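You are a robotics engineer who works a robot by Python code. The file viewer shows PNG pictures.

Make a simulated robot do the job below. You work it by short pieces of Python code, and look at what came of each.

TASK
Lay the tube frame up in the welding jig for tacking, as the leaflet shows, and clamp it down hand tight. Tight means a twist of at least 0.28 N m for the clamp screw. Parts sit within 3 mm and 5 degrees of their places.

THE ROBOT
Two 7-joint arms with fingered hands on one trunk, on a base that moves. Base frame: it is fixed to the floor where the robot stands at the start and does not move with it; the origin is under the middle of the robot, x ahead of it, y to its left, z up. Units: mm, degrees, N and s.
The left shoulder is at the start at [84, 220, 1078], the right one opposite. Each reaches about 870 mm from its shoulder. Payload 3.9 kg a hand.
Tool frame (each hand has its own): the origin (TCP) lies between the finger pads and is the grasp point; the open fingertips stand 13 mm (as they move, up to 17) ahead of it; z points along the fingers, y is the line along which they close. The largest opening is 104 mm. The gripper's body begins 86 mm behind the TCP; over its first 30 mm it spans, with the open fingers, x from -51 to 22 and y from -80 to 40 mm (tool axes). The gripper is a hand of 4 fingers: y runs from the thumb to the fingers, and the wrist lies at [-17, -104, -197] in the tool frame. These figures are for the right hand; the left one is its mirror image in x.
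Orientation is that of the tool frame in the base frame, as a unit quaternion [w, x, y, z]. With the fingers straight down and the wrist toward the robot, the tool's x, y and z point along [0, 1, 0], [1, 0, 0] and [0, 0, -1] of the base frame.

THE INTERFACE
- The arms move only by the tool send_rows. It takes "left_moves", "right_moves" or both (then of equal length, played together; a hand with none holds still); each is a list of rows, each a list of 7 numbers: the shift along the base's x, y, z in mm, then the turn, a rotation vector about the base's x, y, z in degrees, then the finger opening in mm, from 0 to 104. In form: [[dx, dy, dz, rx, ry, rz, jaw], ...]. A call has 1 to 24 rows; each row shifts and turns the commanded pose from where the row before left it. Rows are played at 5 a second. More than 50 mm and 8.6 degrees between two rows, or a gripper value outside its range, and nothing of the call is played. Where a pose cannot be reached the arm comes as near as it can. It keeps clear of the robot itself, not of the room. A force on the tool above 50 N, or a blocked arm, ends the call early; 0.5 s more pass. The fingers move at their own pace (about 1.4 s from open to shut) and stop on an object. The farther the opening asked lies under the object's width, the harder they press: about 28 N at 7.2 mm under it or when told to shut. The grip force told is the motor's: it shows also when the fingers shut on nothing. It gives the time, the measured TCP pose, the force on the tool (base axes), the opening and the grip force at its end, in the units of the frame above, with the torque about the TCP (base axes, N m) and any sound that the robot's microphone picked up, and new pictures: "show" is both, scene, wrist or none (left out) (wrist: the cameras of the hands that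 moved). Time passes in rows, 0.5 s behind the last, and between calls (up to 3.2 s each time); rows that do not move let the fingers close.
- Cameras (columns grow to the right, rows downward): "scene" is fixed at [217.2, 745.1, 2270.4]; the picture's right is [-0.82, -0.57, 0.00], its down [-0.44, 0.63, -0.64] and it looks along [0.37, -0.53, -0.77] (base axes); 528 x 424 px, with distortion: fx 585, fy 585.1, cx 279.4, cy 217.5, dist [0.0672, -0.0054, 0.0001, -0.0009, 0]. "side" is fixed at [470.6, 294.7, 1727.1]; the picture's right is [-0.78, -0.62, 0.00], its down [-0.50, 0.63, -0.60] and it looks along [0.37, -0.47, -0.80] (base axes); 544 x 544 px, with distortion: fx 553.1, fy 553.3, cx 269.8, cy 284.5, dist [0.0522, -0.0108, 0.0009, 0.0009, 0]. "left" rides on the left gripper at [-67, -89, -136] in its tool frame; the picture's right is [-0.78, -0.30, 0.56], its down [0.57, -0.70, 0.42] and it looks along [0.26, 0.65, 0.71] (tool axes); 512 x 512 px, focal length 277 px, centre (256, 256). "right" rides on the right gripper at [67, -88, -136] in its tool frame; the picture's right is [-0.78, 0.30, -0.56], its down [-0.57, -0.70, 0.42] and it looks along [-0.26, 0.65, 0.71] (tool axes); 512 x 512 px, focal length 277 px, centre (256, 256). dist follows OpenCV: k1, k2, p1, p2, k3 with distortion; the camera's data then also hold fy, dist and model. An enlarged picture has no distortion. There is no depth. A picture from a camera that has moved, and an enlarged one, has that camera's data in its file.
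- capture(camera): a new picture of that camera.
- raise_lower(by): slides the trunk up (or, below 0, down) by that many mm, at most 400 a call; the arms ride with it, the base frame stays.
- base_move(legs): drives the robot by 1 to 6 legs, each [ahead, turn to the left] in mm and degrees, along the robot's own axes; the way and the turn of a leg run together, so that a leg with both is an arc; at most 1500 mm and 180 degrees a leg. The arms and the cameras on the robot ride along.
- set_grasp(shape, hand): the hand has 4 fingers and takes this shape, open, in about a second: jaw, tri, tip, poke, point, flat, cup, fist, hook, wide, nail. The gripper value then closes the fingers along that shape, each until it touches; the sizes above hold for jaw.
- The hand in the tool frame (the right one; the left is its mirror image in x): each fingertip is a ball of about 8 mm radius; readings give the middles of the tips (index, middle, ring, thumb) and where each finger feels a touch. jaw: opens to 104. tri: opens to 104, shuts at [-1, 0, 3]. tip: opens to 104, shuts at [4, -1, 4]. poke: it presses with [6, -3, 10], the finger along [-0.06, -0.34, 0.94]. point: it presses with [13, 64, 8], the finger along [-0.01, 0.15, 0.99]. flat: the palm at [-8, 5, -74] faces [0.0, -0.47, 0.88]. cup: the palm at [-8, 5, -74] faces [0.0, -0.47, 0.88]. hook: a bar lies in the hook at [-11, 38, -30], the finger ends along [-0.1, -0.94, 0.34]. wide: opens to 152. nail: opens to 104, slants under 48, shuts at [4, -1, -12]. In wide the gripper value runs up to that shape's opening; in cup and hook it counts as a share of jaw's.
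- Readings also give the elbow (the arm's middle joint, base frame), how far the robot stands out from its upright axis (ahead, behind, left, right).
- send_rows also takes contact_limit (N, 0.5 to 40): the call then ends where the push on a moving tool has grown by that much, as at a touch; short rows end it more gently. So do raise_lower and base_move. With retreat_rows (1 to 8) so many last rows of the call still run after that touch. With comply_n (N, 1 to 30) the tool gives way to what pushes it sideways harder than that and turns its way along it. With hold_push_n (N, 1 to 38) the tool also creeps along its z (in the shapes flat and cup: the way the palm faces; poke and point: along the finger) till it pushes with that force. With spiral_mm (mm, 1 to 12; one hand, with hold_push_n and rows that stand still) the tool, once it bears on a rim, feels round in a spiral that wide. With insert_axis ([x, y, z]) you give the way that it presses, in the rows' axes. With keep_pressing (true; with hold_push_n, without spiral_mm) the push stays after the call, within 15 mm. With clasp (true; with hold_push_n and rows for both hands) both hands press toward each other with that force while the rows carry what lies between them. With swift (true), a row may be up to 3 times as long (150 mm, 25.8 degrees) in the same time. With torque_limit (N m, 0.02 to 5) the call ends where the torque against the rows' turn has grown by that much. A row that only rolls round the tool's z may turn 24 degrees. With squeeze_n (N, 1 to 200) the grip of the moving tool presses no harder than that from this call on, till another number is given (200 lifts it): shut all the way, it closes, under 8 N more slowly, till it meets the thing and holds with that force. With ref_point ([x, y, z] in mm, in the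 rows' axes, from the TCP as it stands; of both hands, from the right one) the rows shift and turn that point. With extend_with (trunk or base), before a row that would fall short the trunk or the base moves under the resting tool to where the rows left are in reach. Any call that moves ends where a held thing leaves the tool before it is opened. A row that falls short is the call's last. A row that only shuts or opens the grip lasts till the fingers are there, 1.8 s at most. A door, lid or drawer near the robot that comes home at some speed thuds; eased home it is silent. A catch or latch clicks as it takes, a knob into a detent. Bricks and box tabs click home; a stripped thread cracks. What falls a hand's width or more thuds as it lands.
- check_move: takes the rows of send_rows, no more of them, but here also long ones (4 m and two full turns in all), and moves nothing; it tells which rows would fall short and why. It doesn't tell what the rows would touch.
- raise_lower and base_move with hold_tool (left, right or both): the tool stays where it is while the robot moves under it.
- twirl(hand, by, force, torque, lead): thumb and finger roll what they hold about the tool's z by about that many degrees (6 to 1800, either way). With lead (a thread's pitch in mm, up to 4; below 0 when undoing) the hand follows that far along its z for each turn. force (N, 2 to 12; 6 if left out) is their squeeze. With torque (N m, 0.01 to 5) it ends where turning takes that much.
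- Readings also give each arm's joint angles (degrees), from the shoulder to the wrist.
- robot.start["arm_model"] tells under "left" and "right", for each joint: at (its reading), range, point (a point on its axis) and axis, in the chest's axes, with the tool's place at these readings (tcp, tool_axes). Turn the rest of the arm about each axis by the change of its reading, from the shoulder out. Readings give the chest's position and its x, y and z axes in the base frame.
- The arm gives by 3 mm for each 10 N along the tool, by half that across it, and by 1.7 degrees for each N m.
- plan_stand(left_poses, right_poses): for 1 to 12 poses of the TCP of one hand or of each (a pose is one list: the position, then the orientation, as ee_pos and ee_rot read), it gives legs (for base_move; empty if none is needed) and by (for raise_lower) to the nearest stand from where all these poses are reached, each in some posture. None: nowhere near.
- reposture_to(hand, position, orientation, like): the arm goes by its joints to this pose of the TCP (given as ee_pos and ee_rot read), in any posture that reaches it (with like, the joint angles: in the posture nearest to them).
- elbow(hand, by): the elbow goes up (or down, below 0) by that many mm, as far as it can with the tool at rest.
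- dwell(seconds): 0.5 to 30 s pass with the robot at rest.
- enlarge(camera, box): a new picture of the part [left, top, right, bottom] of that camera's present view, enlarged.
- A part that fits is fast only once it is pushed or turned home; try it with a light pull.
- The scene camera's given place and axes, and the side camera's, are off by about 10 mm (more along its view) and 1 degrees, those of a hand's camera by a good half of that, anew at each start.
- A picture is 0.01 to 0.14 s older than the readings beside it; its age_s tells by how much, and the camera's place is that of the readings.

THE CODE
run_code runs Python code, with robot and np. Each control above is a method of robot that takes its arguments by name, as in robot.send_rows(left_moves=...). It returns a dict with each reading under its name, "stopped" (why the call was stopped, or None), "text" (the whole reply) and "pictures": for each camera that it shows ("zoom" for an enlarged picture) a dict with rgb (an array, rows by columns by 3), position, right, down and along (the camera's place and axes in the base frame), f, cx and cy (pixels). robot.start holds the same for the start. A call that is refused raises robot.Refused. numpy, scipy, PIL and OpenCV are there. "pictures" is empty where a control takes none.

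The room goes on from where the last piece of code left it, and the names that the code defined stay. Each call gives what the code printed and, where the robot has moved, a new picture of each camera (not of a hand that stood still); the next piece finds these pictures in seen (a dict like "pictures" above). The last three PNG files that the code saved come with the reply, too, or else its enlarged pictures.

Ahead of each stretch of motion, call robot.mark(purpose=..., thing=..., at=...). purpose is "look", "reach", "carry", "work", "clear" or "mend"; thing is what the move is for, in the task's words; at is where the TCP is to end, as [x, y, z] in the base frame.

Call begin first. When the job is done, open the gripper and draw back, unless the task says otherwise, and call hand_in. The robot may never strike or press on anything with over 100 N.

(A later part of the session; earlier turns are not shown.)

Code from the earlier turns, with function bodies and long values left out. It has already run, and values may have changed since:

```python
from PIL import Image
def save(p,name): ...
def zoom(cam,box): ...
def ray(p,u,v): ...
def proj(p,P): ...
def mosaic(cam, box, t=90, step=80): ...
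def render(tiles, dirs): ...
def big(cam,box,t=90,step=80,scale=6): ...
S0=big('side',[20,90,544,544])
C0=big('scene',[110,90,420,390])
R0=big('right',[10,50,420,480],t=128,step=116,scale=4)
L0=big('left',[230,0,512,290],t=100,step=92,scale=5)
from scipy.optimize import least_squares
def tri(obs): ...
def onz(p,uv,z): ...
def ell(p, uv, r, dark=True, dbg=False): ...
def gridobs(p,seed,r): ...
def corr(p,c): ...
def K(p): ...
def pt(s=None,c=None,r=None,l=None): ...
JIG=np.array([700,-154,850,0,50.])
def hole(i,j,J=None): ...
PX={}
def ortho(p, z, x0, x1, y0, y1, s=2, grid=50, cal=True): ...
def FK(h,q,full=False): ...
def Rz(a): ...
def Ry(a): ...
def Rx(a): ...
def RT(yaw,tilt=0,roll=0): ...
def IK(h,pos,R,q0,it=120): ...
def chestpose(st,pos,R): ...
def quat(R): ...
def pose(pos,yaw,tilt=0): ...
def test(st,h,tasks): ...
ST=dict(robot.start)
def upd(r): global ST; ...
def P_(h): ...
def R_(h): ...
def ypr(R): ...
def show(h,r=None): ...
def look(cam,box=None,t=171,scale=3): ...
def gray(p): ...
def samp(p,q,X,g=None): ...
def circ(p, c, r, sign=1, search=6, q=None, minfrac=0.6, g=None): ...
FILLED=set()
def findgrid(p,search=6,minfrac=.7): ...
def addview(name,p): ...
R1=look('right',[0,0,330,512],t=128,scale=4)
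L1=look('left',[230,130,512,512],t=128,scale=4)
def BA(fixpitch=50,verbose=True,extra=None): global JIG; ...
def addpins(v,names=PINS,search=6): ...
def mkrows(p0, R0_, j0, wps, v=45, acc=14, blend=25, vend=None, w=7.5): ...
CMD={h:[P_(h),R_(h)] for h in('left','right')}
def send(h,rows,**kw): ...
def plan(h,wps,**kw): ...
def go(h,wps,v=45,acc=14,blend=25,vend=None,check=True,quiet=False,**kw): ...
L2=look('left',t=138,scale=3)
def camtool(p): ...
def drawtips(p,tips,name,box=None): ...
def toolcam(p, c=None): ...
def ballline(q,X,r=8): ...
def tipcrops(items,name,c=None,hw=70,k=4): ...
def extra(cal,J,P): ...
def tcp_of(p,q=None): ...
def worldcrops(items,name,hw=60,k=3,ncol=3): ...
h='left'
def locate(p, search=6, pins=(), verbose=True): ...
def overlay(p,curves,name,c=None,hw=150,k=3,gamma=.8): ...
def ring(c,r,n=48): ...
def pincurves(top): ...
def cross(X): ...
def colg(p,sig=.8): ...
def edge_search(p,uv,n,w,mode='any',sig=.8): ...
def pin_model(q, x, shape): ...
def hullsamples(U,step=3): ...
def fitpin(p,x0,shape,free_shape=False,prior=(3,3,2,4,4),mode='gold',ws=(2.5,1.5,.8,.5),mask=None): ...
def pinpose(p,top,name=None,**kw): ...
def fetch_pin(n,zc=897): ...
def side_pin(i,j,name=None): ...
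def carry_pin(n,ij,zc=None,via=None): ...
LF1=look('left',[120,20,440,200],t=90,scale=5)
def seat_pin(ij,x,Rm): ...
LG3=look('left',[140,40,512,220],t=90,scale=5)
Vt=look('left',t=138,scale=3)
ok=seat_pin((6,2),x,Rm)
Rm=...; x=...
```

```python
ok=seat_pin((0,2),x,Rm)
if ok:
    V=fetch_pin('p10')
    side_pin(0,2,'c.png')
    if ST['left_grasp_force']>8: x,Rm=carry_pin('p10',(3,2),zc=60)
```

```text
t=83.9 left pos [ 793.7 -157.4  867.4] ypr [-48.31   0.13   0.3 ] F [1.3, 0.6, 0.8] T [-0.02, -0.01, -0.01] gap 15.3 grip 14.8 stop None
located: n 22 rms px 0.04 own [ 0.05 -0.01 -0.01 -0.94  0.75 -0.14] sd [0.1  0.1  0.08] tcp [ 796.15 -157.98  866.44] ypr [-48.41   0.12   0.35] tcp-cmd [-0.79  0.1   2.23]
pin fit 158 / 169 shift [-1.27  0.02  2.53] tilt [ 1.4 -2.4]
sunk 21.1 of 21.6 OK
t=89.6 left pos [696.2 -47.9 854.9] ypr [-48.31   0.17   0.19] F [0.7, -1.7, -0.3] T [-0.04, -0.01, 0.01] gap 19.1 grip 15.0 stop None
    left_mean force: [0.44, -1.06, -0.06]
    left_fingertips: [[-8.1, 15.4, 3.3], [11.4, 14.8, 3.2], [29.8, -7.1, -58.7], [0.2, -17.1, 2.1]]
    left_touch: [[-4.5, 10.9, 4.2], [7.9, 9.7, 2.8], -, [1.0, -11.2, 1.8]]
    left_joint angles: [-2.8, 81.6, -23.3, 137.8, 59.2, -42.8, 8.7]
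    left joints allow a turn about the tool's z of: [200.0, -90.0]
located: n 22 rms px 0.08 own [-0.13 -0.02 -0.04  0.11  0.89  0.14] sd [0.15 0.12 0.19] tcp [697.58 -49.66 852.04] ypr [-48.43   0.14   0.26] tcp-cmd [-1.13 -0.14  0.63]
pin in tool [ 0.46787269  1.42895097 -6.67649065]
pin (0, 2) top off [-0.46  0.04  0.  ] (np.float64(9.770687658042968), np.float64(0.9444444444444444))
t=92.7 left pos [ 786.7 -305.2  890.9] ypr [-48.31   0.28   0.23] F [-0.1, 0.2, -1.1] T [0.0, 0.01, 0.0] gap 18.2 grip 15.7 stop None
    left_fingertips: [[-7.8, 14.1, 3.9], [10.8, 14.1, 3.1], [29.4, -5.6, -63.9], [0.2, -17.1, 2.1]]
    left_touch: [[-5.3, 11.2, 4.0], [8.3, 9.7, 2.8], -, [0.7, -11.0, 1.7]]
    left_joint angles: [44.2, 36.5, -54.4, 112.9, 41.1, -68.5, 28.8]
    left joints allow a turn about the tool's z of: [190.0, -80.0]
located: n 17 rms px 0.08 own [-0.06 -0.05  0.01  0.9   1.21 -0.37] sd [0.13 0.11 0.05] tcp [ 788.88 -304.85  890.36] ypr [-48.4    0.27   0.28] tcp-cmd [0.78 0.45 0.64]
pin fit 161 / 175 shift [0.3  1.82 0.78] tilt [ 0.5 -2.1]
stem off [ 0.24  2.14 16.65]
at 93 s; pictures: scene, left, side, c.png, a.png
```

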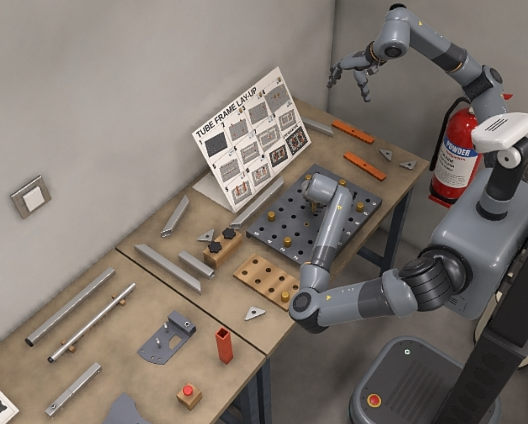

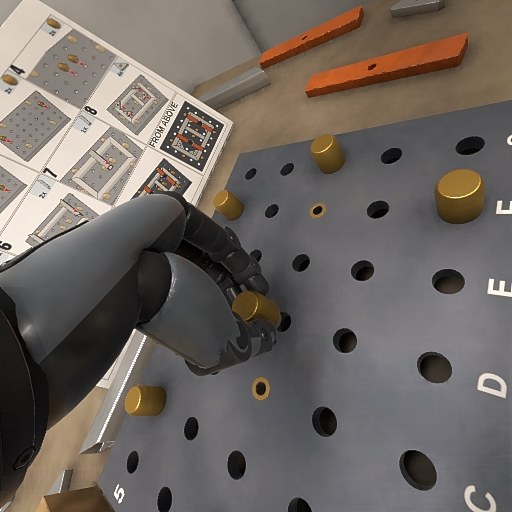

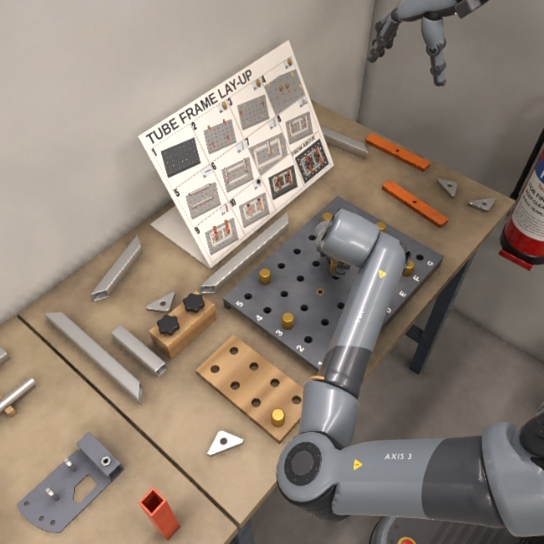

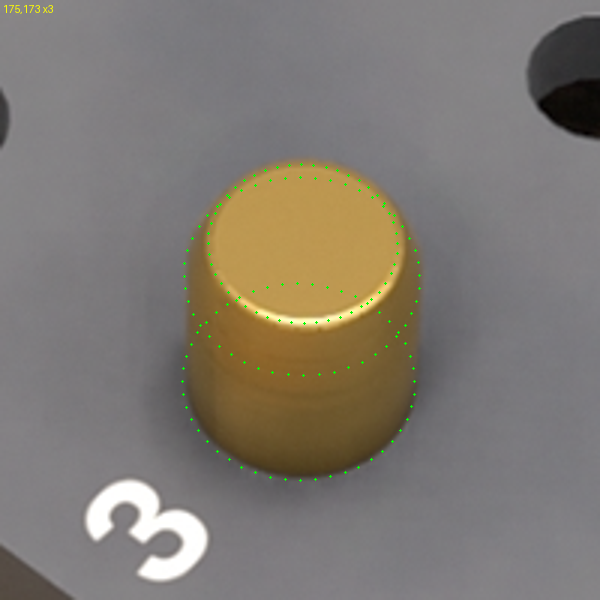

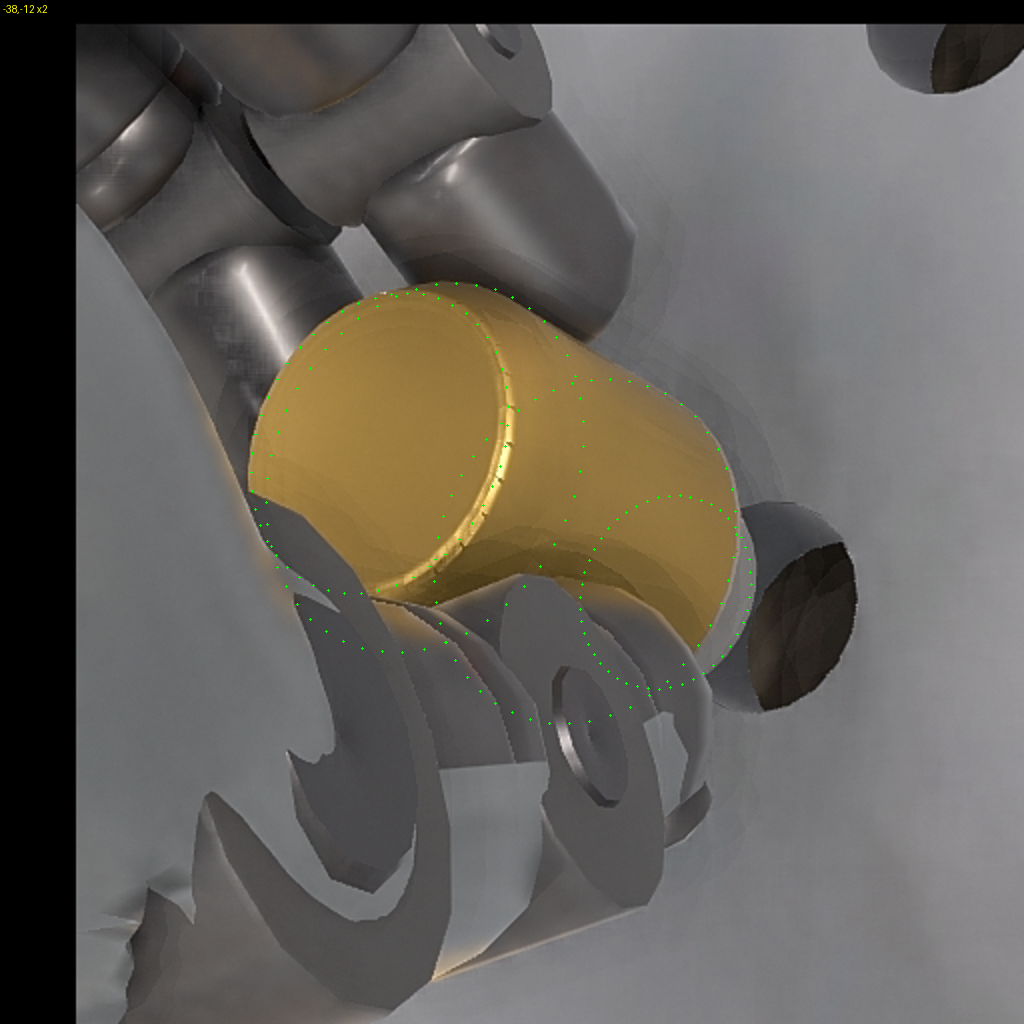

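```python
ok=seat_pin((3,2),x,Rm)
if ok:
    V=fetch_pin('p00',zc=900)
    side_pin(3,2,'c.png')
    if ST['left_grasp_force']>8: x,Rm=carry_pin('p00',(4,2),zc=68)
```

```text
t=94.1 left pos [ 787.2 -305.5  868.8] ypr [-48.31   0.17   0.19] F [-0.5, 0.8, 2.5] T [0.02, -0.01, 0.03] gap 18.2 grip 15.1 stop None
located: n 16 rms px 0.08 own [-0.12 -0.03  0.    0.4   0.75  0.42] sd [0.11 0.1  0.04] tcp [ 788.42 -306.9   867.61] ypr [-48.42   0.16   0.26] tcp-cmd [-0.12  0.09  2.09]
pin fit 159 / 169 shift [-0.95  0.06  2.41] tilt [ 0.3 -1.6]
sunk 22.7 of 23.0 OK
t=100.2 left pos [697.7   1.1 851.3] ypr [-48.31   0.28   0.23] F [-0.1, 0.8, 0.0] T [-0.01, 0.0, -0.03] gap 20.4 grip 10.6 stop None
    left_mean force: [0.01, -0.18, 0.29]
    left_fingertips: [[-7.6, 18.1, 4.1], [10.7, 15.8, 1.8], [30.3, -7.0, -58.3], [-0.1, -15.7, 2.4]]
    left_touch: [[-4.7, 13.0, 3.7], [7.4, 11.3, 1.8], -, [-0.7, -9.8, 1.7]]
    left_joint angles: [-11.0, 91.4, -15.2, 134.8, 72.7, -34.1, -0.7]
    left joints allow a turn about the tool's z of: [200.0, -100.0]
located: n 16 rms px 0.05 own [-0.03 -0.04 -0.03  0.44  0.57 -0.74] sd [0.2  0.15 0.21] tcp [700.57   0.78 850.57] ypr [-48.41   0.2    0.29] tcp-cmd [-1.04  0.35 -0.84]
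pin in tool [ 0.08474863  1.72485092 -8.14384037]
pin (3, 2) top off [-0.29  0.05  0.  ] (np.float64(9.947324813897026), np.float64(1.0))
t=104.0 left pos [ 783.6 -354.7  890.6] ypr [-48.27   0.17   0.19] F [0.3, -0.3, -2.0] T [0.0, -0.03, 0.01] gap 18.3 grip 15.3 stop None
    left_fingertips: [[-7.6, 17.6, 4.0], [10.7, 15.3, 2.6], [29.6, -4.5, -63.0], [-0.2, -15.2, 2.4]]
    left_touch: [[-5.8, 12.8, 3.7], [8.6, 10.5, 2.2], -, [-0.7, -9.8, 1.7]]
    left_joint angles: [48.7, 29.4, -58.5, 107.2, 38.4, -68.7, 32.9]
    left joints allow a turn about the tool's z of: [130.0, -80.0]
located: n 11 rms px 0.06 own [-0.   -0.02 -0.01  0.27  0.62 -0.77] sd [0.15 0.16 0.06] tcp [ 785.98 -356.09  889.13] ypr [-48.37   0.     0.16] tcp-cmd [ 0.65 -1.36  0.88]
pin fit 166 / 178 shift [0.31 0.09 2.05] tilt [ 1.3 -0.6]
stem off [-0.01 -0.76 16.69]
at 104 s; pictures: scene, left, side, c.png, a.png
```

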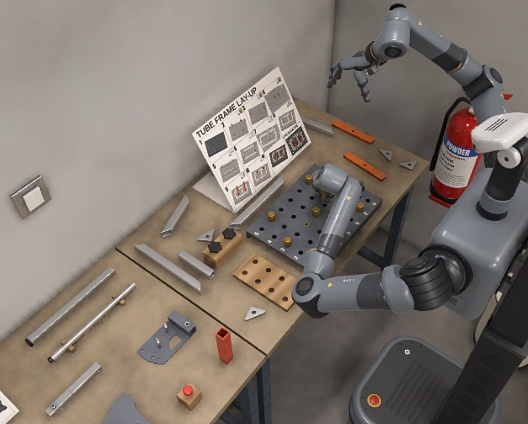

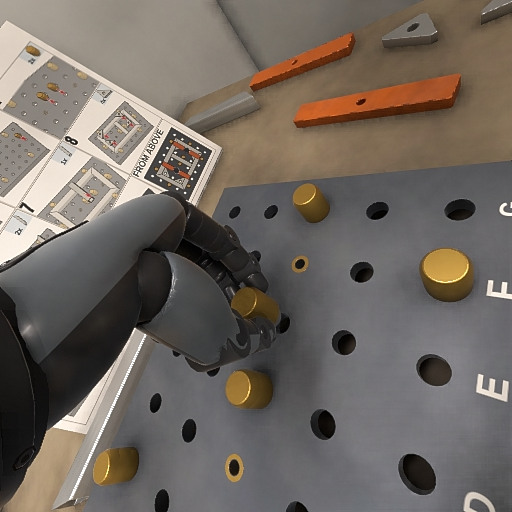

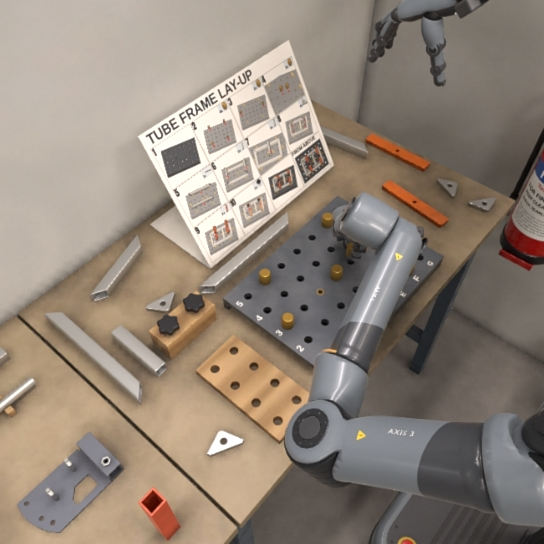

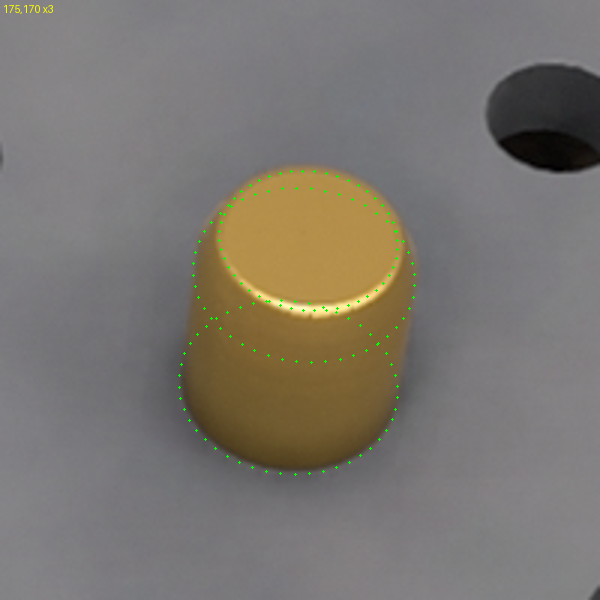

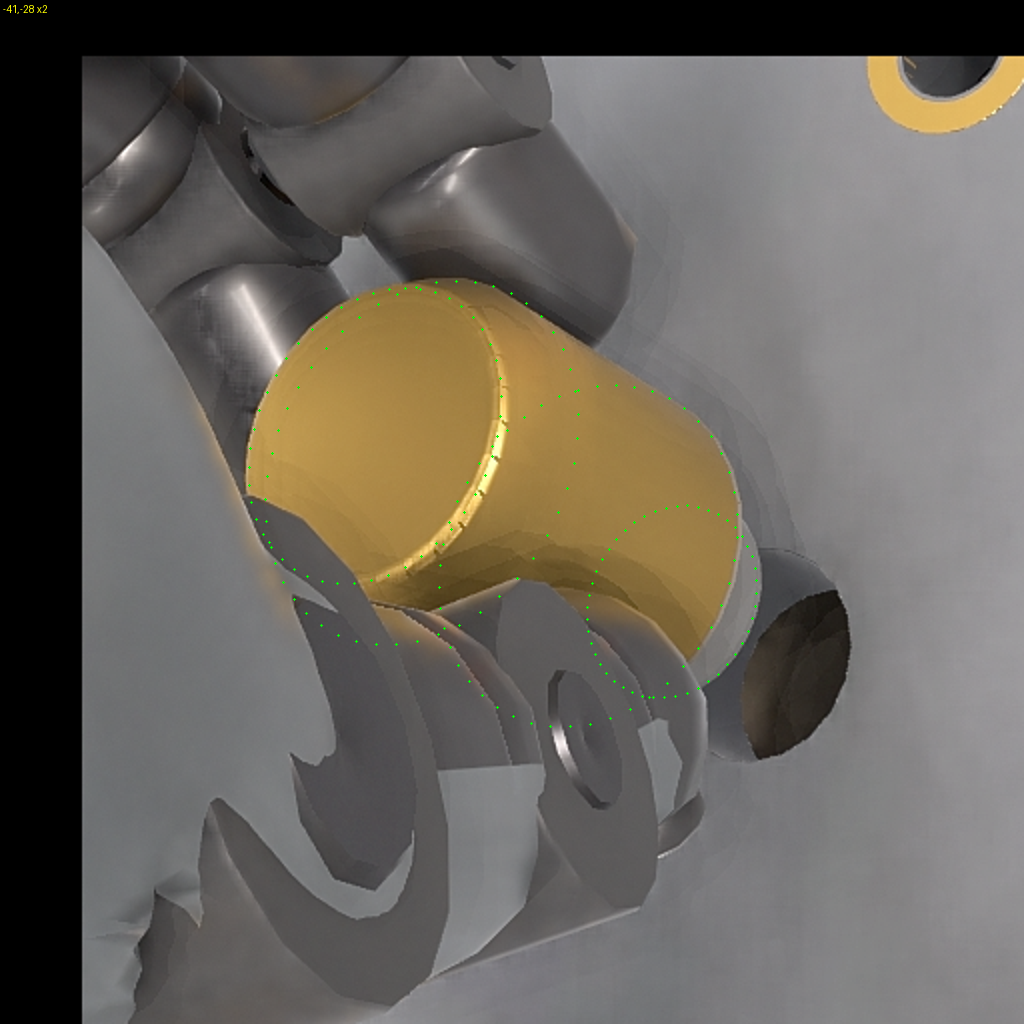

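```python
ok=seat_pin((4,2),x,Rm)
ZT=PX['g1'][2]-8;print('table',ZT,JIG)
def section(W=24,Hh=24,rc=2,n=5):
    out=[]
    for (sv,sw,a0) in[(1,1,0),(-1,1,90),(-1,-1,180),(1,-1,270)]:
        for a in np.radians(np.linspace(a0,a0+90,n)):
            out.append([sv*(W/2-rc)+rc*np.cos(a),Hh/2+sw*(Hh/2-rc)+rc*np.sin(a)])
    return np.array(out)
def tube_pts(L,mitre=True,W=24,Hh=24,rc=2):
    s=section(W,Hh,rc);u=L/2-(W/2-s[:,0])*(1 if mitre else 0)
    # local x points to the long side, y along the tube
    return np.r_[np.c_[s[:,0],u,s[:,1]],np.c_[s[:,0],-u,s[:,1]]]
def place(P,x):
    # x: x,y,z (bottom centre), yaw, [roll about own length, pitch of the length]
    R=Rz(x[3])
    if len(x)>4: R=R@Ry(x[4])@Rx(x[5])
    return P@R.T+x[:3]
def fit_hull(views,model,x0,prior,ws=(4,2.5,1.2,.7),masks=None,step=4,thr=3,sig=.15,verbose=True):
    x=np.array(x0,float);prior=np.array(prior,float);qs=[K(p) for p in views]
    for w in ws:
        D=[]
        for i,(p,q) in enumerate(zip(views,qs)):
            P=model(x);U=proj(q,P);uv,n=hullsamples(U,step)
            # scale at each sample: from the nearest hull vertex pair
            dep=(P-q['position'])@q['along'];wt=1/(np.linalg.norm(uv[:,None]-U[None],axis=2)+1)**2
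            pxmm=q['f']*(wt@(1/dep))/wt.sum(1)
            Hh,Ww=p['rgb'].shape[:2];ok=(uv[:,0]>8)&(uv[:,1]>8)&(uv[:,0]<Ww-8)&(uv[:,1]<Hh-8)
            if masks is not None and masks[i] is not None: ok&=masks[i](uv)
            if ok.sum()<5: continue
            uv,n,pxmm=uv[ok],n[ok],pxmm[ok]
            o,m=edge_search(p,uv,n,max(2.5,w*np.median(pxmm)));ok=m>thr
            D.append((q,(uv+n*o[:,None])[ok],n[ok],pxmm[ok]))
        def g(y):
            P=model(y);return [((proj(q,P)@N.T).max(0)-(E*N).sum(1))/s/sig for q,E,N,s in D]
        sc=max(1,w*1.5)
        def f(y):
            a=np.concatenate(g(y));return np.r_[np.sign(a)*sc*np.sqrt(np.log1p((a/sc)**2))*.4,(y-x0)/prior]
        s=least_squares(f,x);x=s.x
    sd=np.sqrt(np.diag(np.linalg.inv(s.jac.T@s.jac)))
    if verbose: print('fit',x.round(2),'sd',sd.round(2),'inl',[(int((np.abs(a)<2.5).sum()),len(a)) for a in g(x)])
    return x
def tube_edges(L,mitre=True):
    P=tube_pts(L,mitre);n=len(P)//2
    def dens(A): return np.concatenate([np.linspace(A[i],A[(i+1)%len(A)],max(1,int(np.linalg.norm(A[i]-A[(i+1)%len(A)])/2)),endpoint=False) for i in range(len(A))])
    return np.concatenate([dens(P[:n]),dens(P[n:])]+[np.linspace(P[k],P[k+n],int(L/5)) for k in(2,7,12,17)])
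# rough places from the first map, carried into the present fit
T0={'L1':([985,-258,ZT,-3],274,True),'L2':([1049,100,ZT,87],274,True),'S1':([1160,-63,ZT,14],174,True),'X':([990,47,ZT,87],125,False)}
ims=[]
for n,(x0,L,mit) in T0.items():
    ims.append(overlay(S0,[place(tube_edges(L,mit),np.array(x0))],None,hw=330,k=1))
W=Image.new('RGB',(1320,1320));[W.paste(im,(660*(i%2),660*(i//2))) for i,im in enumerate(ims)];W.save('a.png')
ortho(R1,ZT+24,860,1140,-780,-560,4,grid=20).save('b.png')
```

```text
t=105.6 left pos [ 784.5 -354.5  866.2] ypr [-48.42  -0.25   0.03] F [-1.3, 0.5, 3.8] T [-0.03, -0.04, 0.04] gap 18.6 grip 14.7 stop None
located: n 11 rms px 0.07 own [-0.03  0.02 -0.    0.49  0.63 -1.19] sd [0.12 0.13 0.05] tcp [ 785.92 -354.83  865.97] ypr [-48.4   -0.27   0.2 ] tcp-cmd [0.02 0.5  1.73]
pin fit 164 / 177 shift [-0.64  0.46  2.31] tilt [ 0.4 -1.3]
sunk 23.2 of 23.1 OK
table 819.4698491880553 [ 698.16273551 -150.59519003  849.39094227   -3.29000162   50.00023661]
at 106 s; pictures: scene, left, side, a.png, b.png
```

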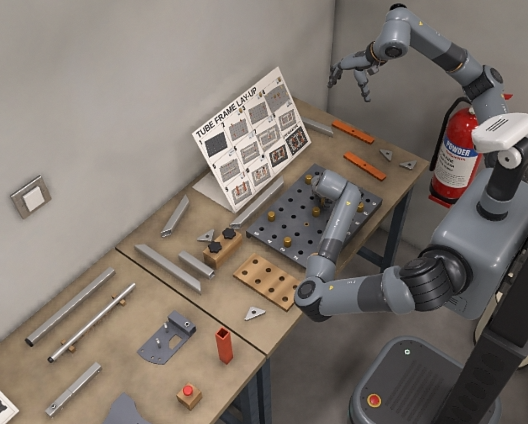

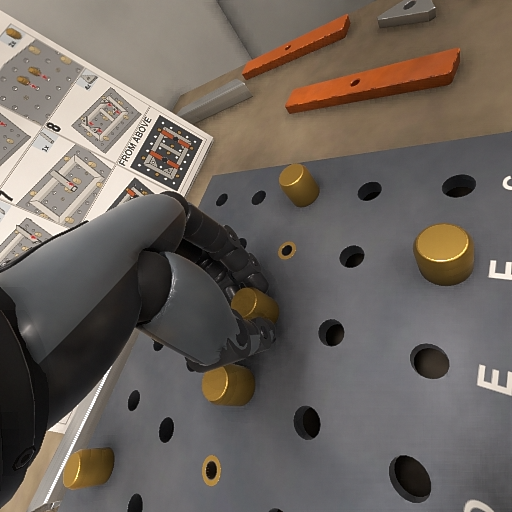

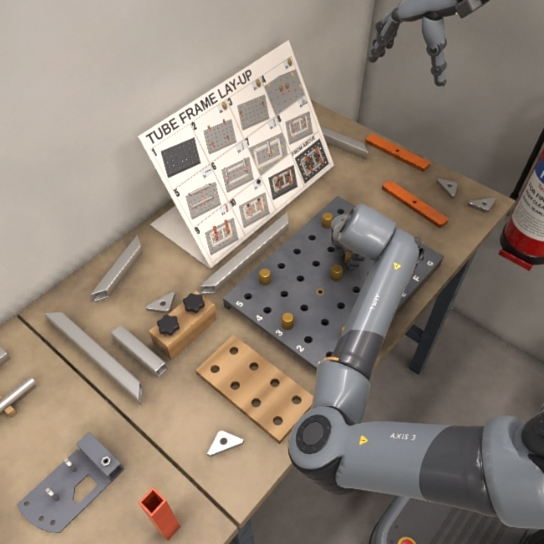

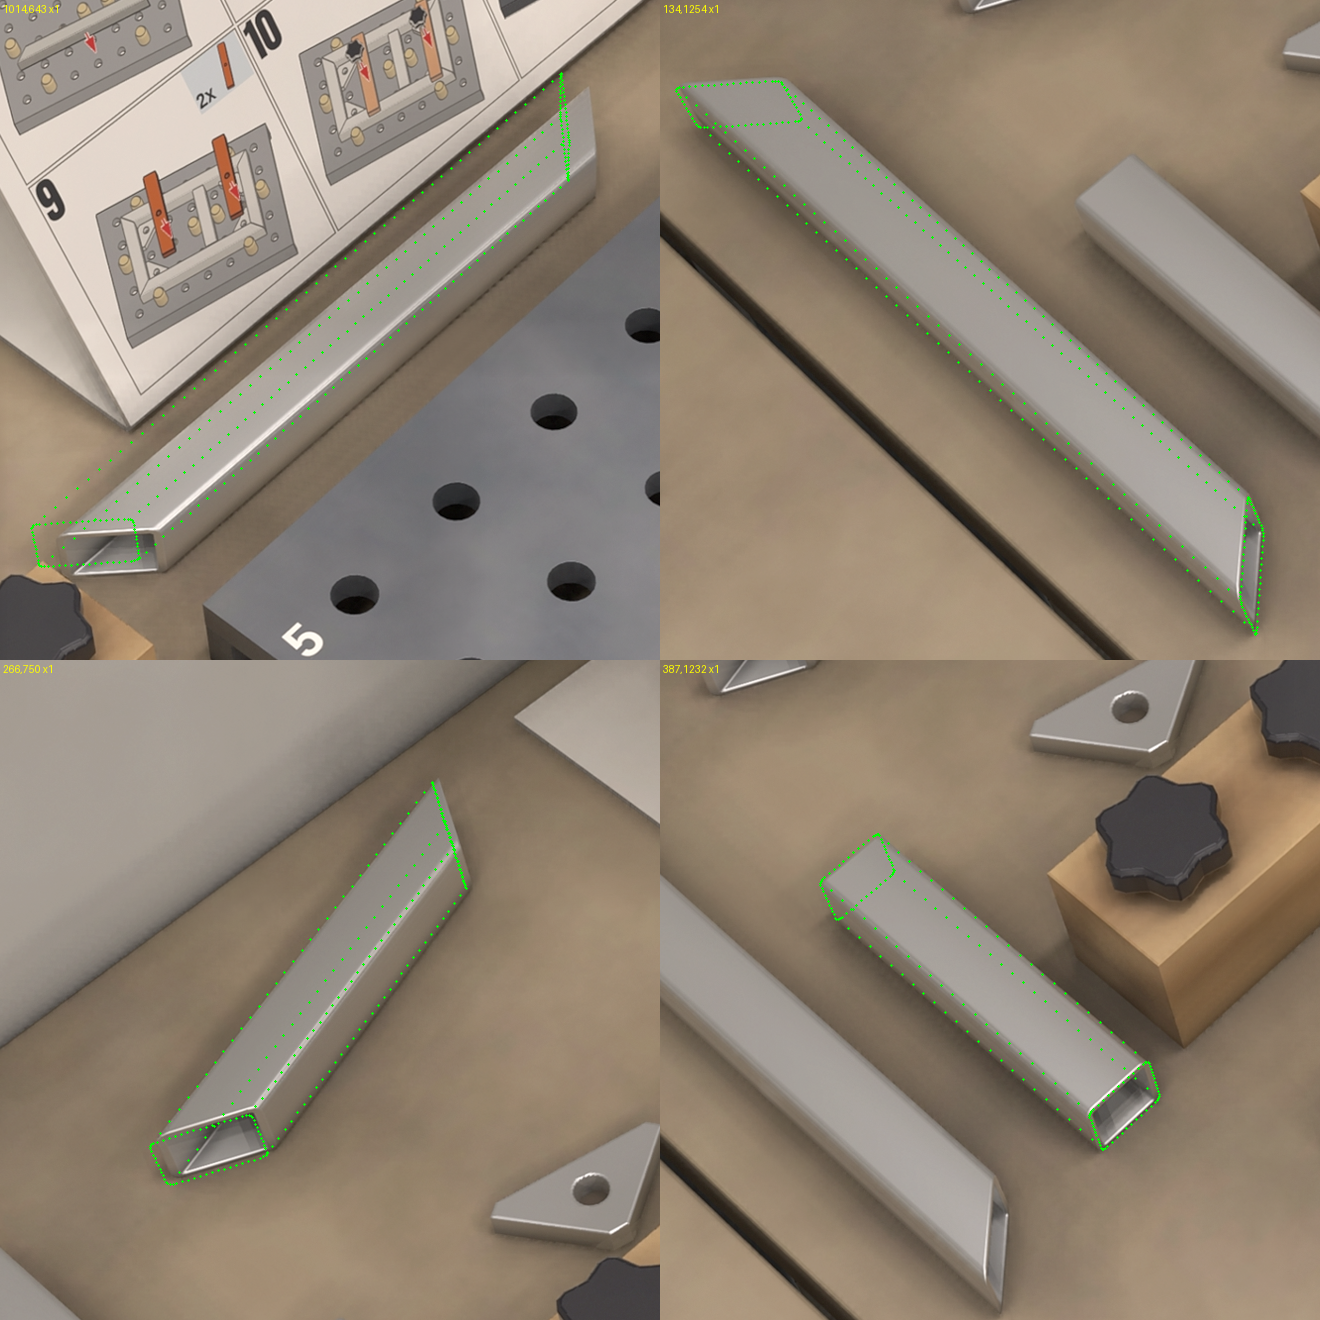

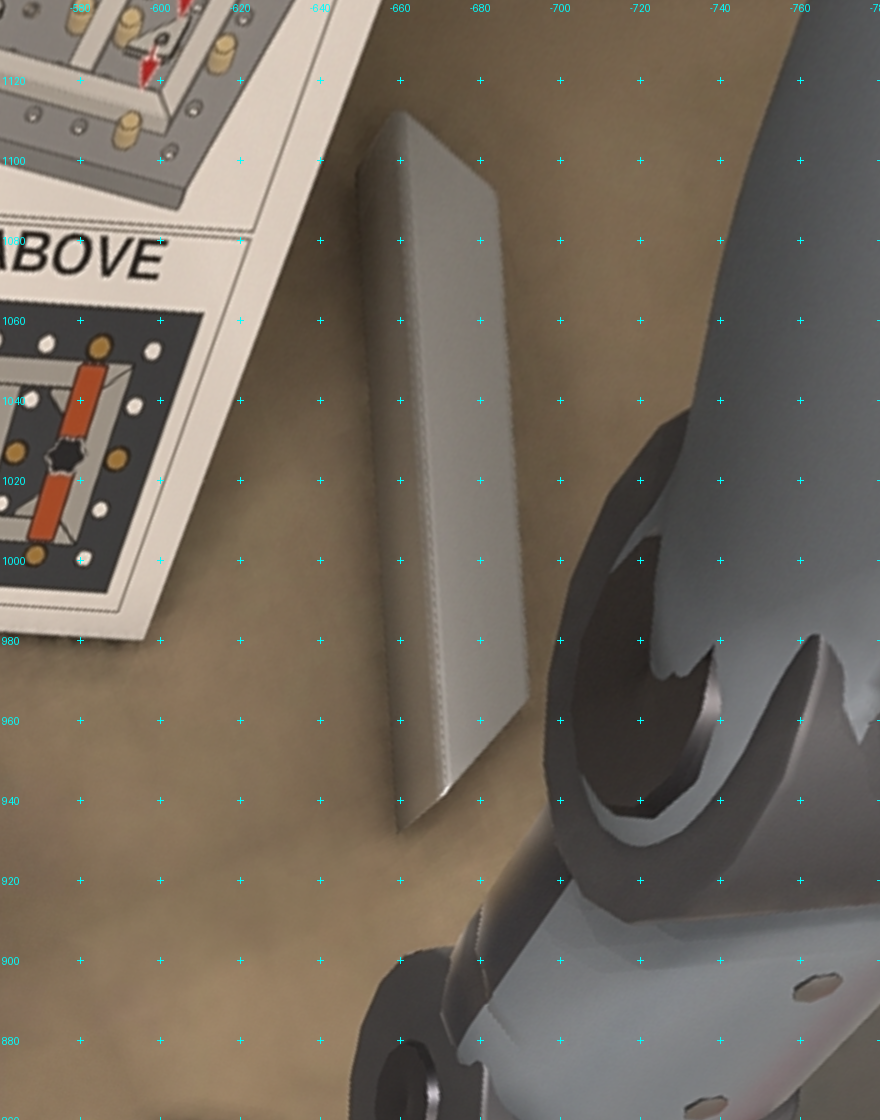

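```python
T0['L1']=([976,-262,ZT,-3],274,True);T0['L2']=([1049,98,ZT,87],274,True);T0['S1']=([1161,-65,ZT,14],174,True);T0['S2']=([1026,-677,ZT,93.5],174,True)
VW={'L1':[S0,C0,R1,L1],'L2':[S0,C0,R0,L0],'S1':[S0,C0,R0,L0,L1],'X':[S0,C0,R0,L0,L1],'S2':[R1,LG3,LF1,S0]}
TP={}
for n,(x0,L,mit) in T0.items():
    m=lambda y:place(tube_pts(y[4],mit,y[5],y[6],y[7]),y[:4])
    print(n,end=' ');TP[n]=fit_hull(VW[n],m,np.r_[x0,L,24,24,2],[5,5,.3,3,3,1,1,.7],ws=(4,2.5,1.5,1,.7))
ims=[]
for n,v in[('L1',R1),('L2',L0),('S1',L1),('S2',LG3),('X',L1),('L1',S0)]:
    y=TP[n];ims.append(overlay(v,[place(tube_edges(y[4],T0[n][2]),y[:4])],None,hw=300,k=1))
W=Image.new('RGB',(1800,1200));[W.paste(im,(600*(i%3),600*(i//3))) for i,im in enumerate(ims)];W.save('a.png')
```

```text
L1 fit [ 973.97 -259.75  819.29   -3.63  272.65   24.97   22.44    1.46] sd [0.14 0.44 0.2  0.19 0.87 0.73 0.49 0.58] inl [(352, 369), (149, 182), (184, 270), (316, 342)]
L2 fit [1051.58   98.15  818.8    87.14  272.13   23.67   23.46    1.6 ] sd [0.1  0.03 0.12 0.03 0.23 0.13 0.23 0.25] inl [(261, 391), (143, 234), (139, 193), (116, 199)]
S1 fit [1160.61  -66.69  819.4    14.03  174.42   25.21   22.73    2.67] sd [0.09 0.15 0.11 0.11 0.31 0.31 0.22 0.35] inl [(232, 256), (123, 130), (127, 148), (193, 215), (105, 160)]
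X fit [990.26  46.8  818.7   87.   123.33  24.36  24.04   2.43] sd [0.07 0.03 0.14 0.03 0.2  0.14 0.24 0.32] inl [(216, 223), (125, 139), (81, 97), (131, 143), (102, 152)]
S2 fit [1028.33 -676.91  818.88   93.21  174.79   24.31   23.29    2.23] sd [0.16 0.11 0.2  0.1  0.25 0.24 0.25 0.38] inl [(85, 104), (199, 227), (166, 188), (106, 188)]
at 106 s; pictures: a.png
```

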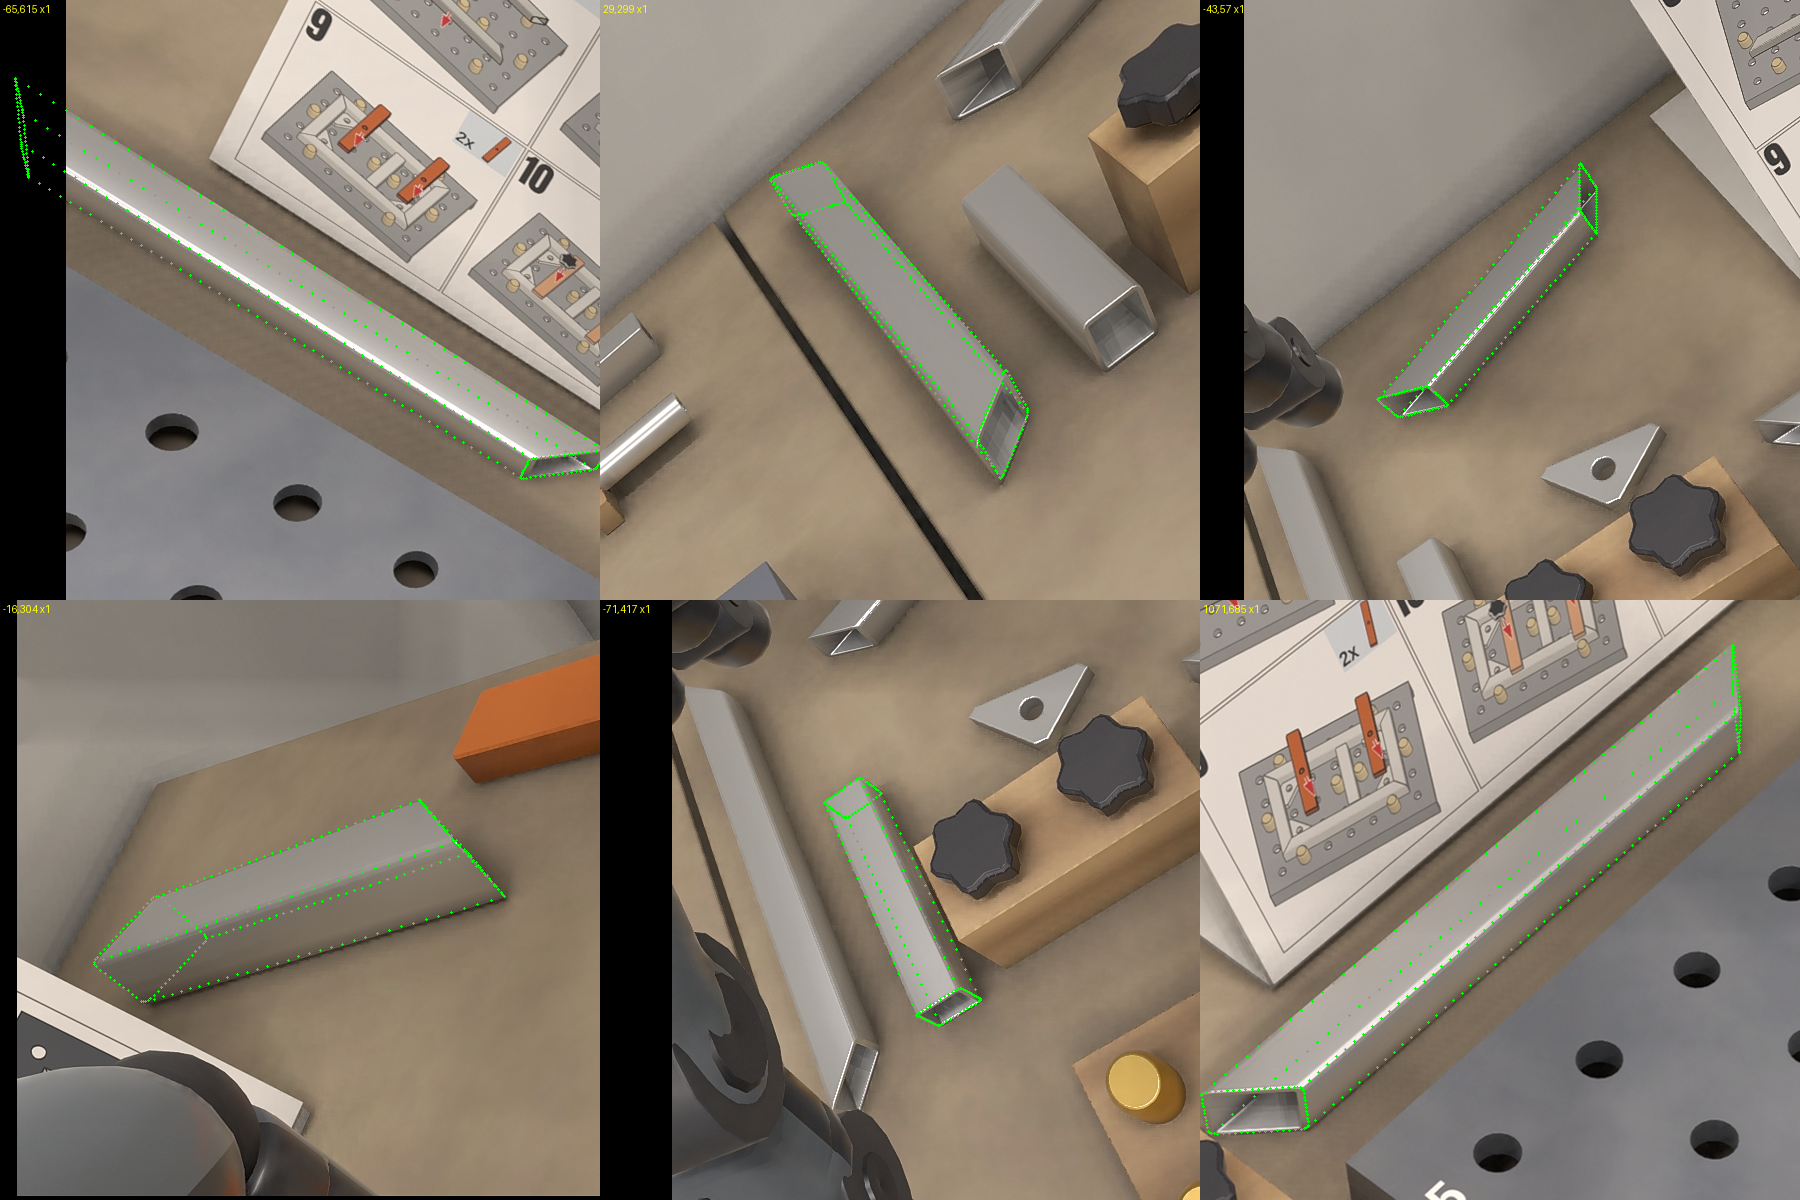

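```python
ZT=819.2
TL={}
for n,(x0,L,mit) in T0.items():
    m=lambda y:place(tube_pts(y[4],mit,24,24,2.2),y[:4])
    print(n,end=' ');TP[n]=fit_hull(VW[n],m,np.r_[TP[n][:2],ZT,TP[n][3:5]],[5,5,.2,3,3],ws=(1.5,1,.7))
q=toolcam(L2)
def onx(q,uv,x):
    d=ray(q,*uv);return (q['position']+d*(x-q['position'][0])/d[0]).round(1)
print('caps',onx(q,(687,676),-20),onx(q,(750,745),-18))
print('back',[onx(q,uv,-15) for uv in[(520,574),(560,606),(610,618),(675,648),(700,683),(737,722),(765,753),(792,803)]])
print('thumb',[onx(q,uv,-9) for uv in[(735,1010),(812,1070)]])
for nm,obs in {'BL':[(S0,(572*2,535*2)),(L1,(601,383)),(L0,(962,130))],'BR':[(S0,(941*2,228*2)),(C0,(966/.8,252/.8))]}.items():
    print(nm,tri([(K(p),uv) for p,uv in obs]),onz(K(obs[0][0]),obs[0][1],ZT))
print(PX['lfTL'],PX['lfB'])
overlay(L2,[np.array([L2['tcp']])],'a.png',hw=220,k=2.5,gamma=.55)
```

```text
L1 fit [ 974.23 -258.71  819.08   -4.19  271.72] sd [0.08 0.09 0.15 0.01 0.14] inl [(222, 339), (83, 165), (140, 263), (166, 269)]
L2 fit [1051.37   98.15  818.57   87.09  271.92] sd [0.08 0.02 0.06 0.01 0.13] inl [(287, 402), (148, 237), (136, 191), (117, 199)]
S1 fit [1160.92  -67.2   818.6    14.1   172.61] sd [0.07 0.08 0.07 0.02 0.14] inl [(243, 248), (118, 131), (69, 148), (150, 210), (90, 162)]
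X fit [990.12  46.81 818.88  87.14 123.36] sd [0.07 0.03 0.07 0.02 0.1 ] inl [(221, 224), (124, 140), (75, 104), (124, 144), (101, 152)]
S2 fit [1029.19 -677.06  818.37   94.14  173.78] sd [0.14 0.09 0.08 0.03 0.22] inl [(90, 101), (176, 225), (166, 189), (114, 187)]
caps [-20.   42.4 -32.6] [-18.   38.   -7.7]
back [array([-15. ,  42.5, -75.8]), array([-15. ,  42. , -65.9]), array([-15. ,  54. , -48.9]), array([-15. ,  66.3, -22.3]), array([-15. ,  57.9, -15.5]), array([-15. ,  52.7,  -2.2]), array([-15. ,  47.7,   8. ]), array([-15. ,  31.9,  11.9])]
thumb [array([ -9. , -34.6, -36.1]), array([ -9. , -41.5, -16.5])]
BL (array([1019.65919692, -184.76547348,  819.88689365]), [0.7839453674355719, 0.1063886174266997, 0.8869787598095817]) [1019.78680091 -185.88495463  819.2       ]
BR (array([1005.52345426, -629.31517849,  795.04137154]), [0.07451413986615275, 0.07451413986617621]) [ 991.86054223 -605.24633986  819.2       ]
[1167.47731918 -194.25569398 1082.31562408] [1209.01106384 -196.79367981  819.19727846]
at 106 s; pictures: a.png
```

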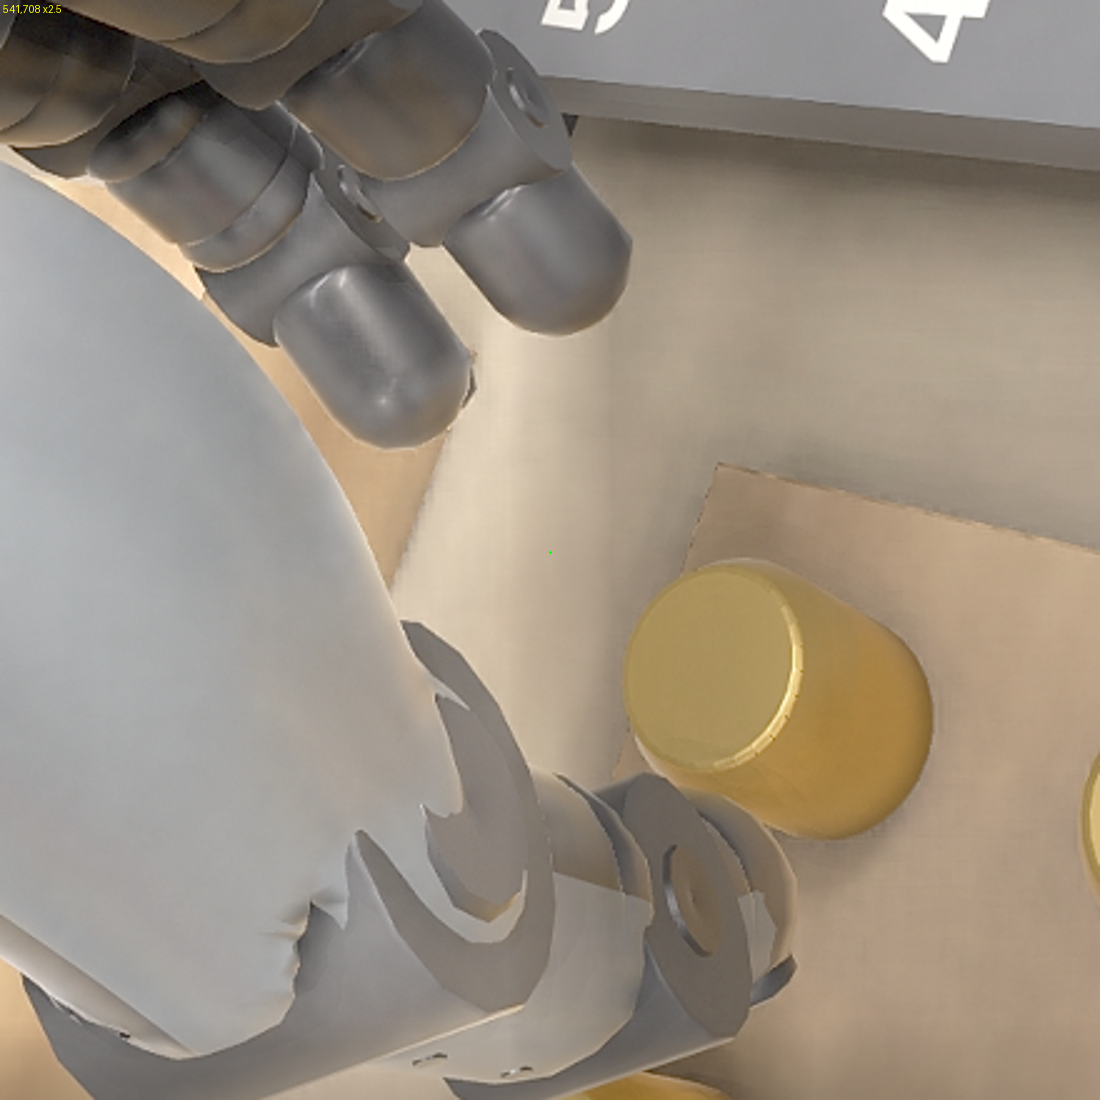

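```python
robot.mark(purpose='clear',thing='stop pin E3, let go',at=[786,-355,905])
r=send(h,[[0,0,0,0,0,0,42]])
g=np.array([974.1+3,-259.3,ZT+17.5])
robot.mark(purpose='reach',thing='long tube behind the jig',at=list(g))
c=CMD[h][0].copy()
r=go(h,[([c[0],c[1],912],),([g[0]-6,g[1],905],RT(-3.8),36),(g+[0,0,32],RT(-3.8),35)],v=36,acc=12,vend=7,blend=20)
V=look('left',t=138,scale=3);t,Rr=locate(V);CMD[h][0]=t.copy();VL1=V
save(V,'a.png')
side_pin(4,2,'c.png')
```

```text
t=110.6 left pos [ 975.8 -257.4  869.2] ypr [-3.73  0.41  0.23] F [-0.2, -0.7, -0.3] T [0.01, -0.02, -0.01] gap 34.6 grip 0.0 stop None
    left_fingertips: [[-9.7, 25.0, 3.6], [11.3, 26.5, 3.9], [30.4, -7.0, -54.3], [0.0, -25.4, 3.0]]
    left_joint angles: [57.3, 20.6, -53.8, 68.7, 27.5, -68.5, 55.4]
    left joints allow a turn about the tool's z of: [70.0, -50.0]
located: n 2 rms px 0.03 own [ 0.01  0.02 -0.01  1.97 -1.   -0.78] sd [0.27 0.24 0.28] tcp [ 977.77 -257.85  868.41] ypr [-3.73  0.15  0.41] tcp-cmd [ 0.67  1.45 -0.29]
pin (4, 2) top off [0.02 0.39 0.  ] (np.float64(9.966037566942687), np.float64(0.9166666666666666))
at 111 s; pictures: scene, left, side, a.png, c.png
```

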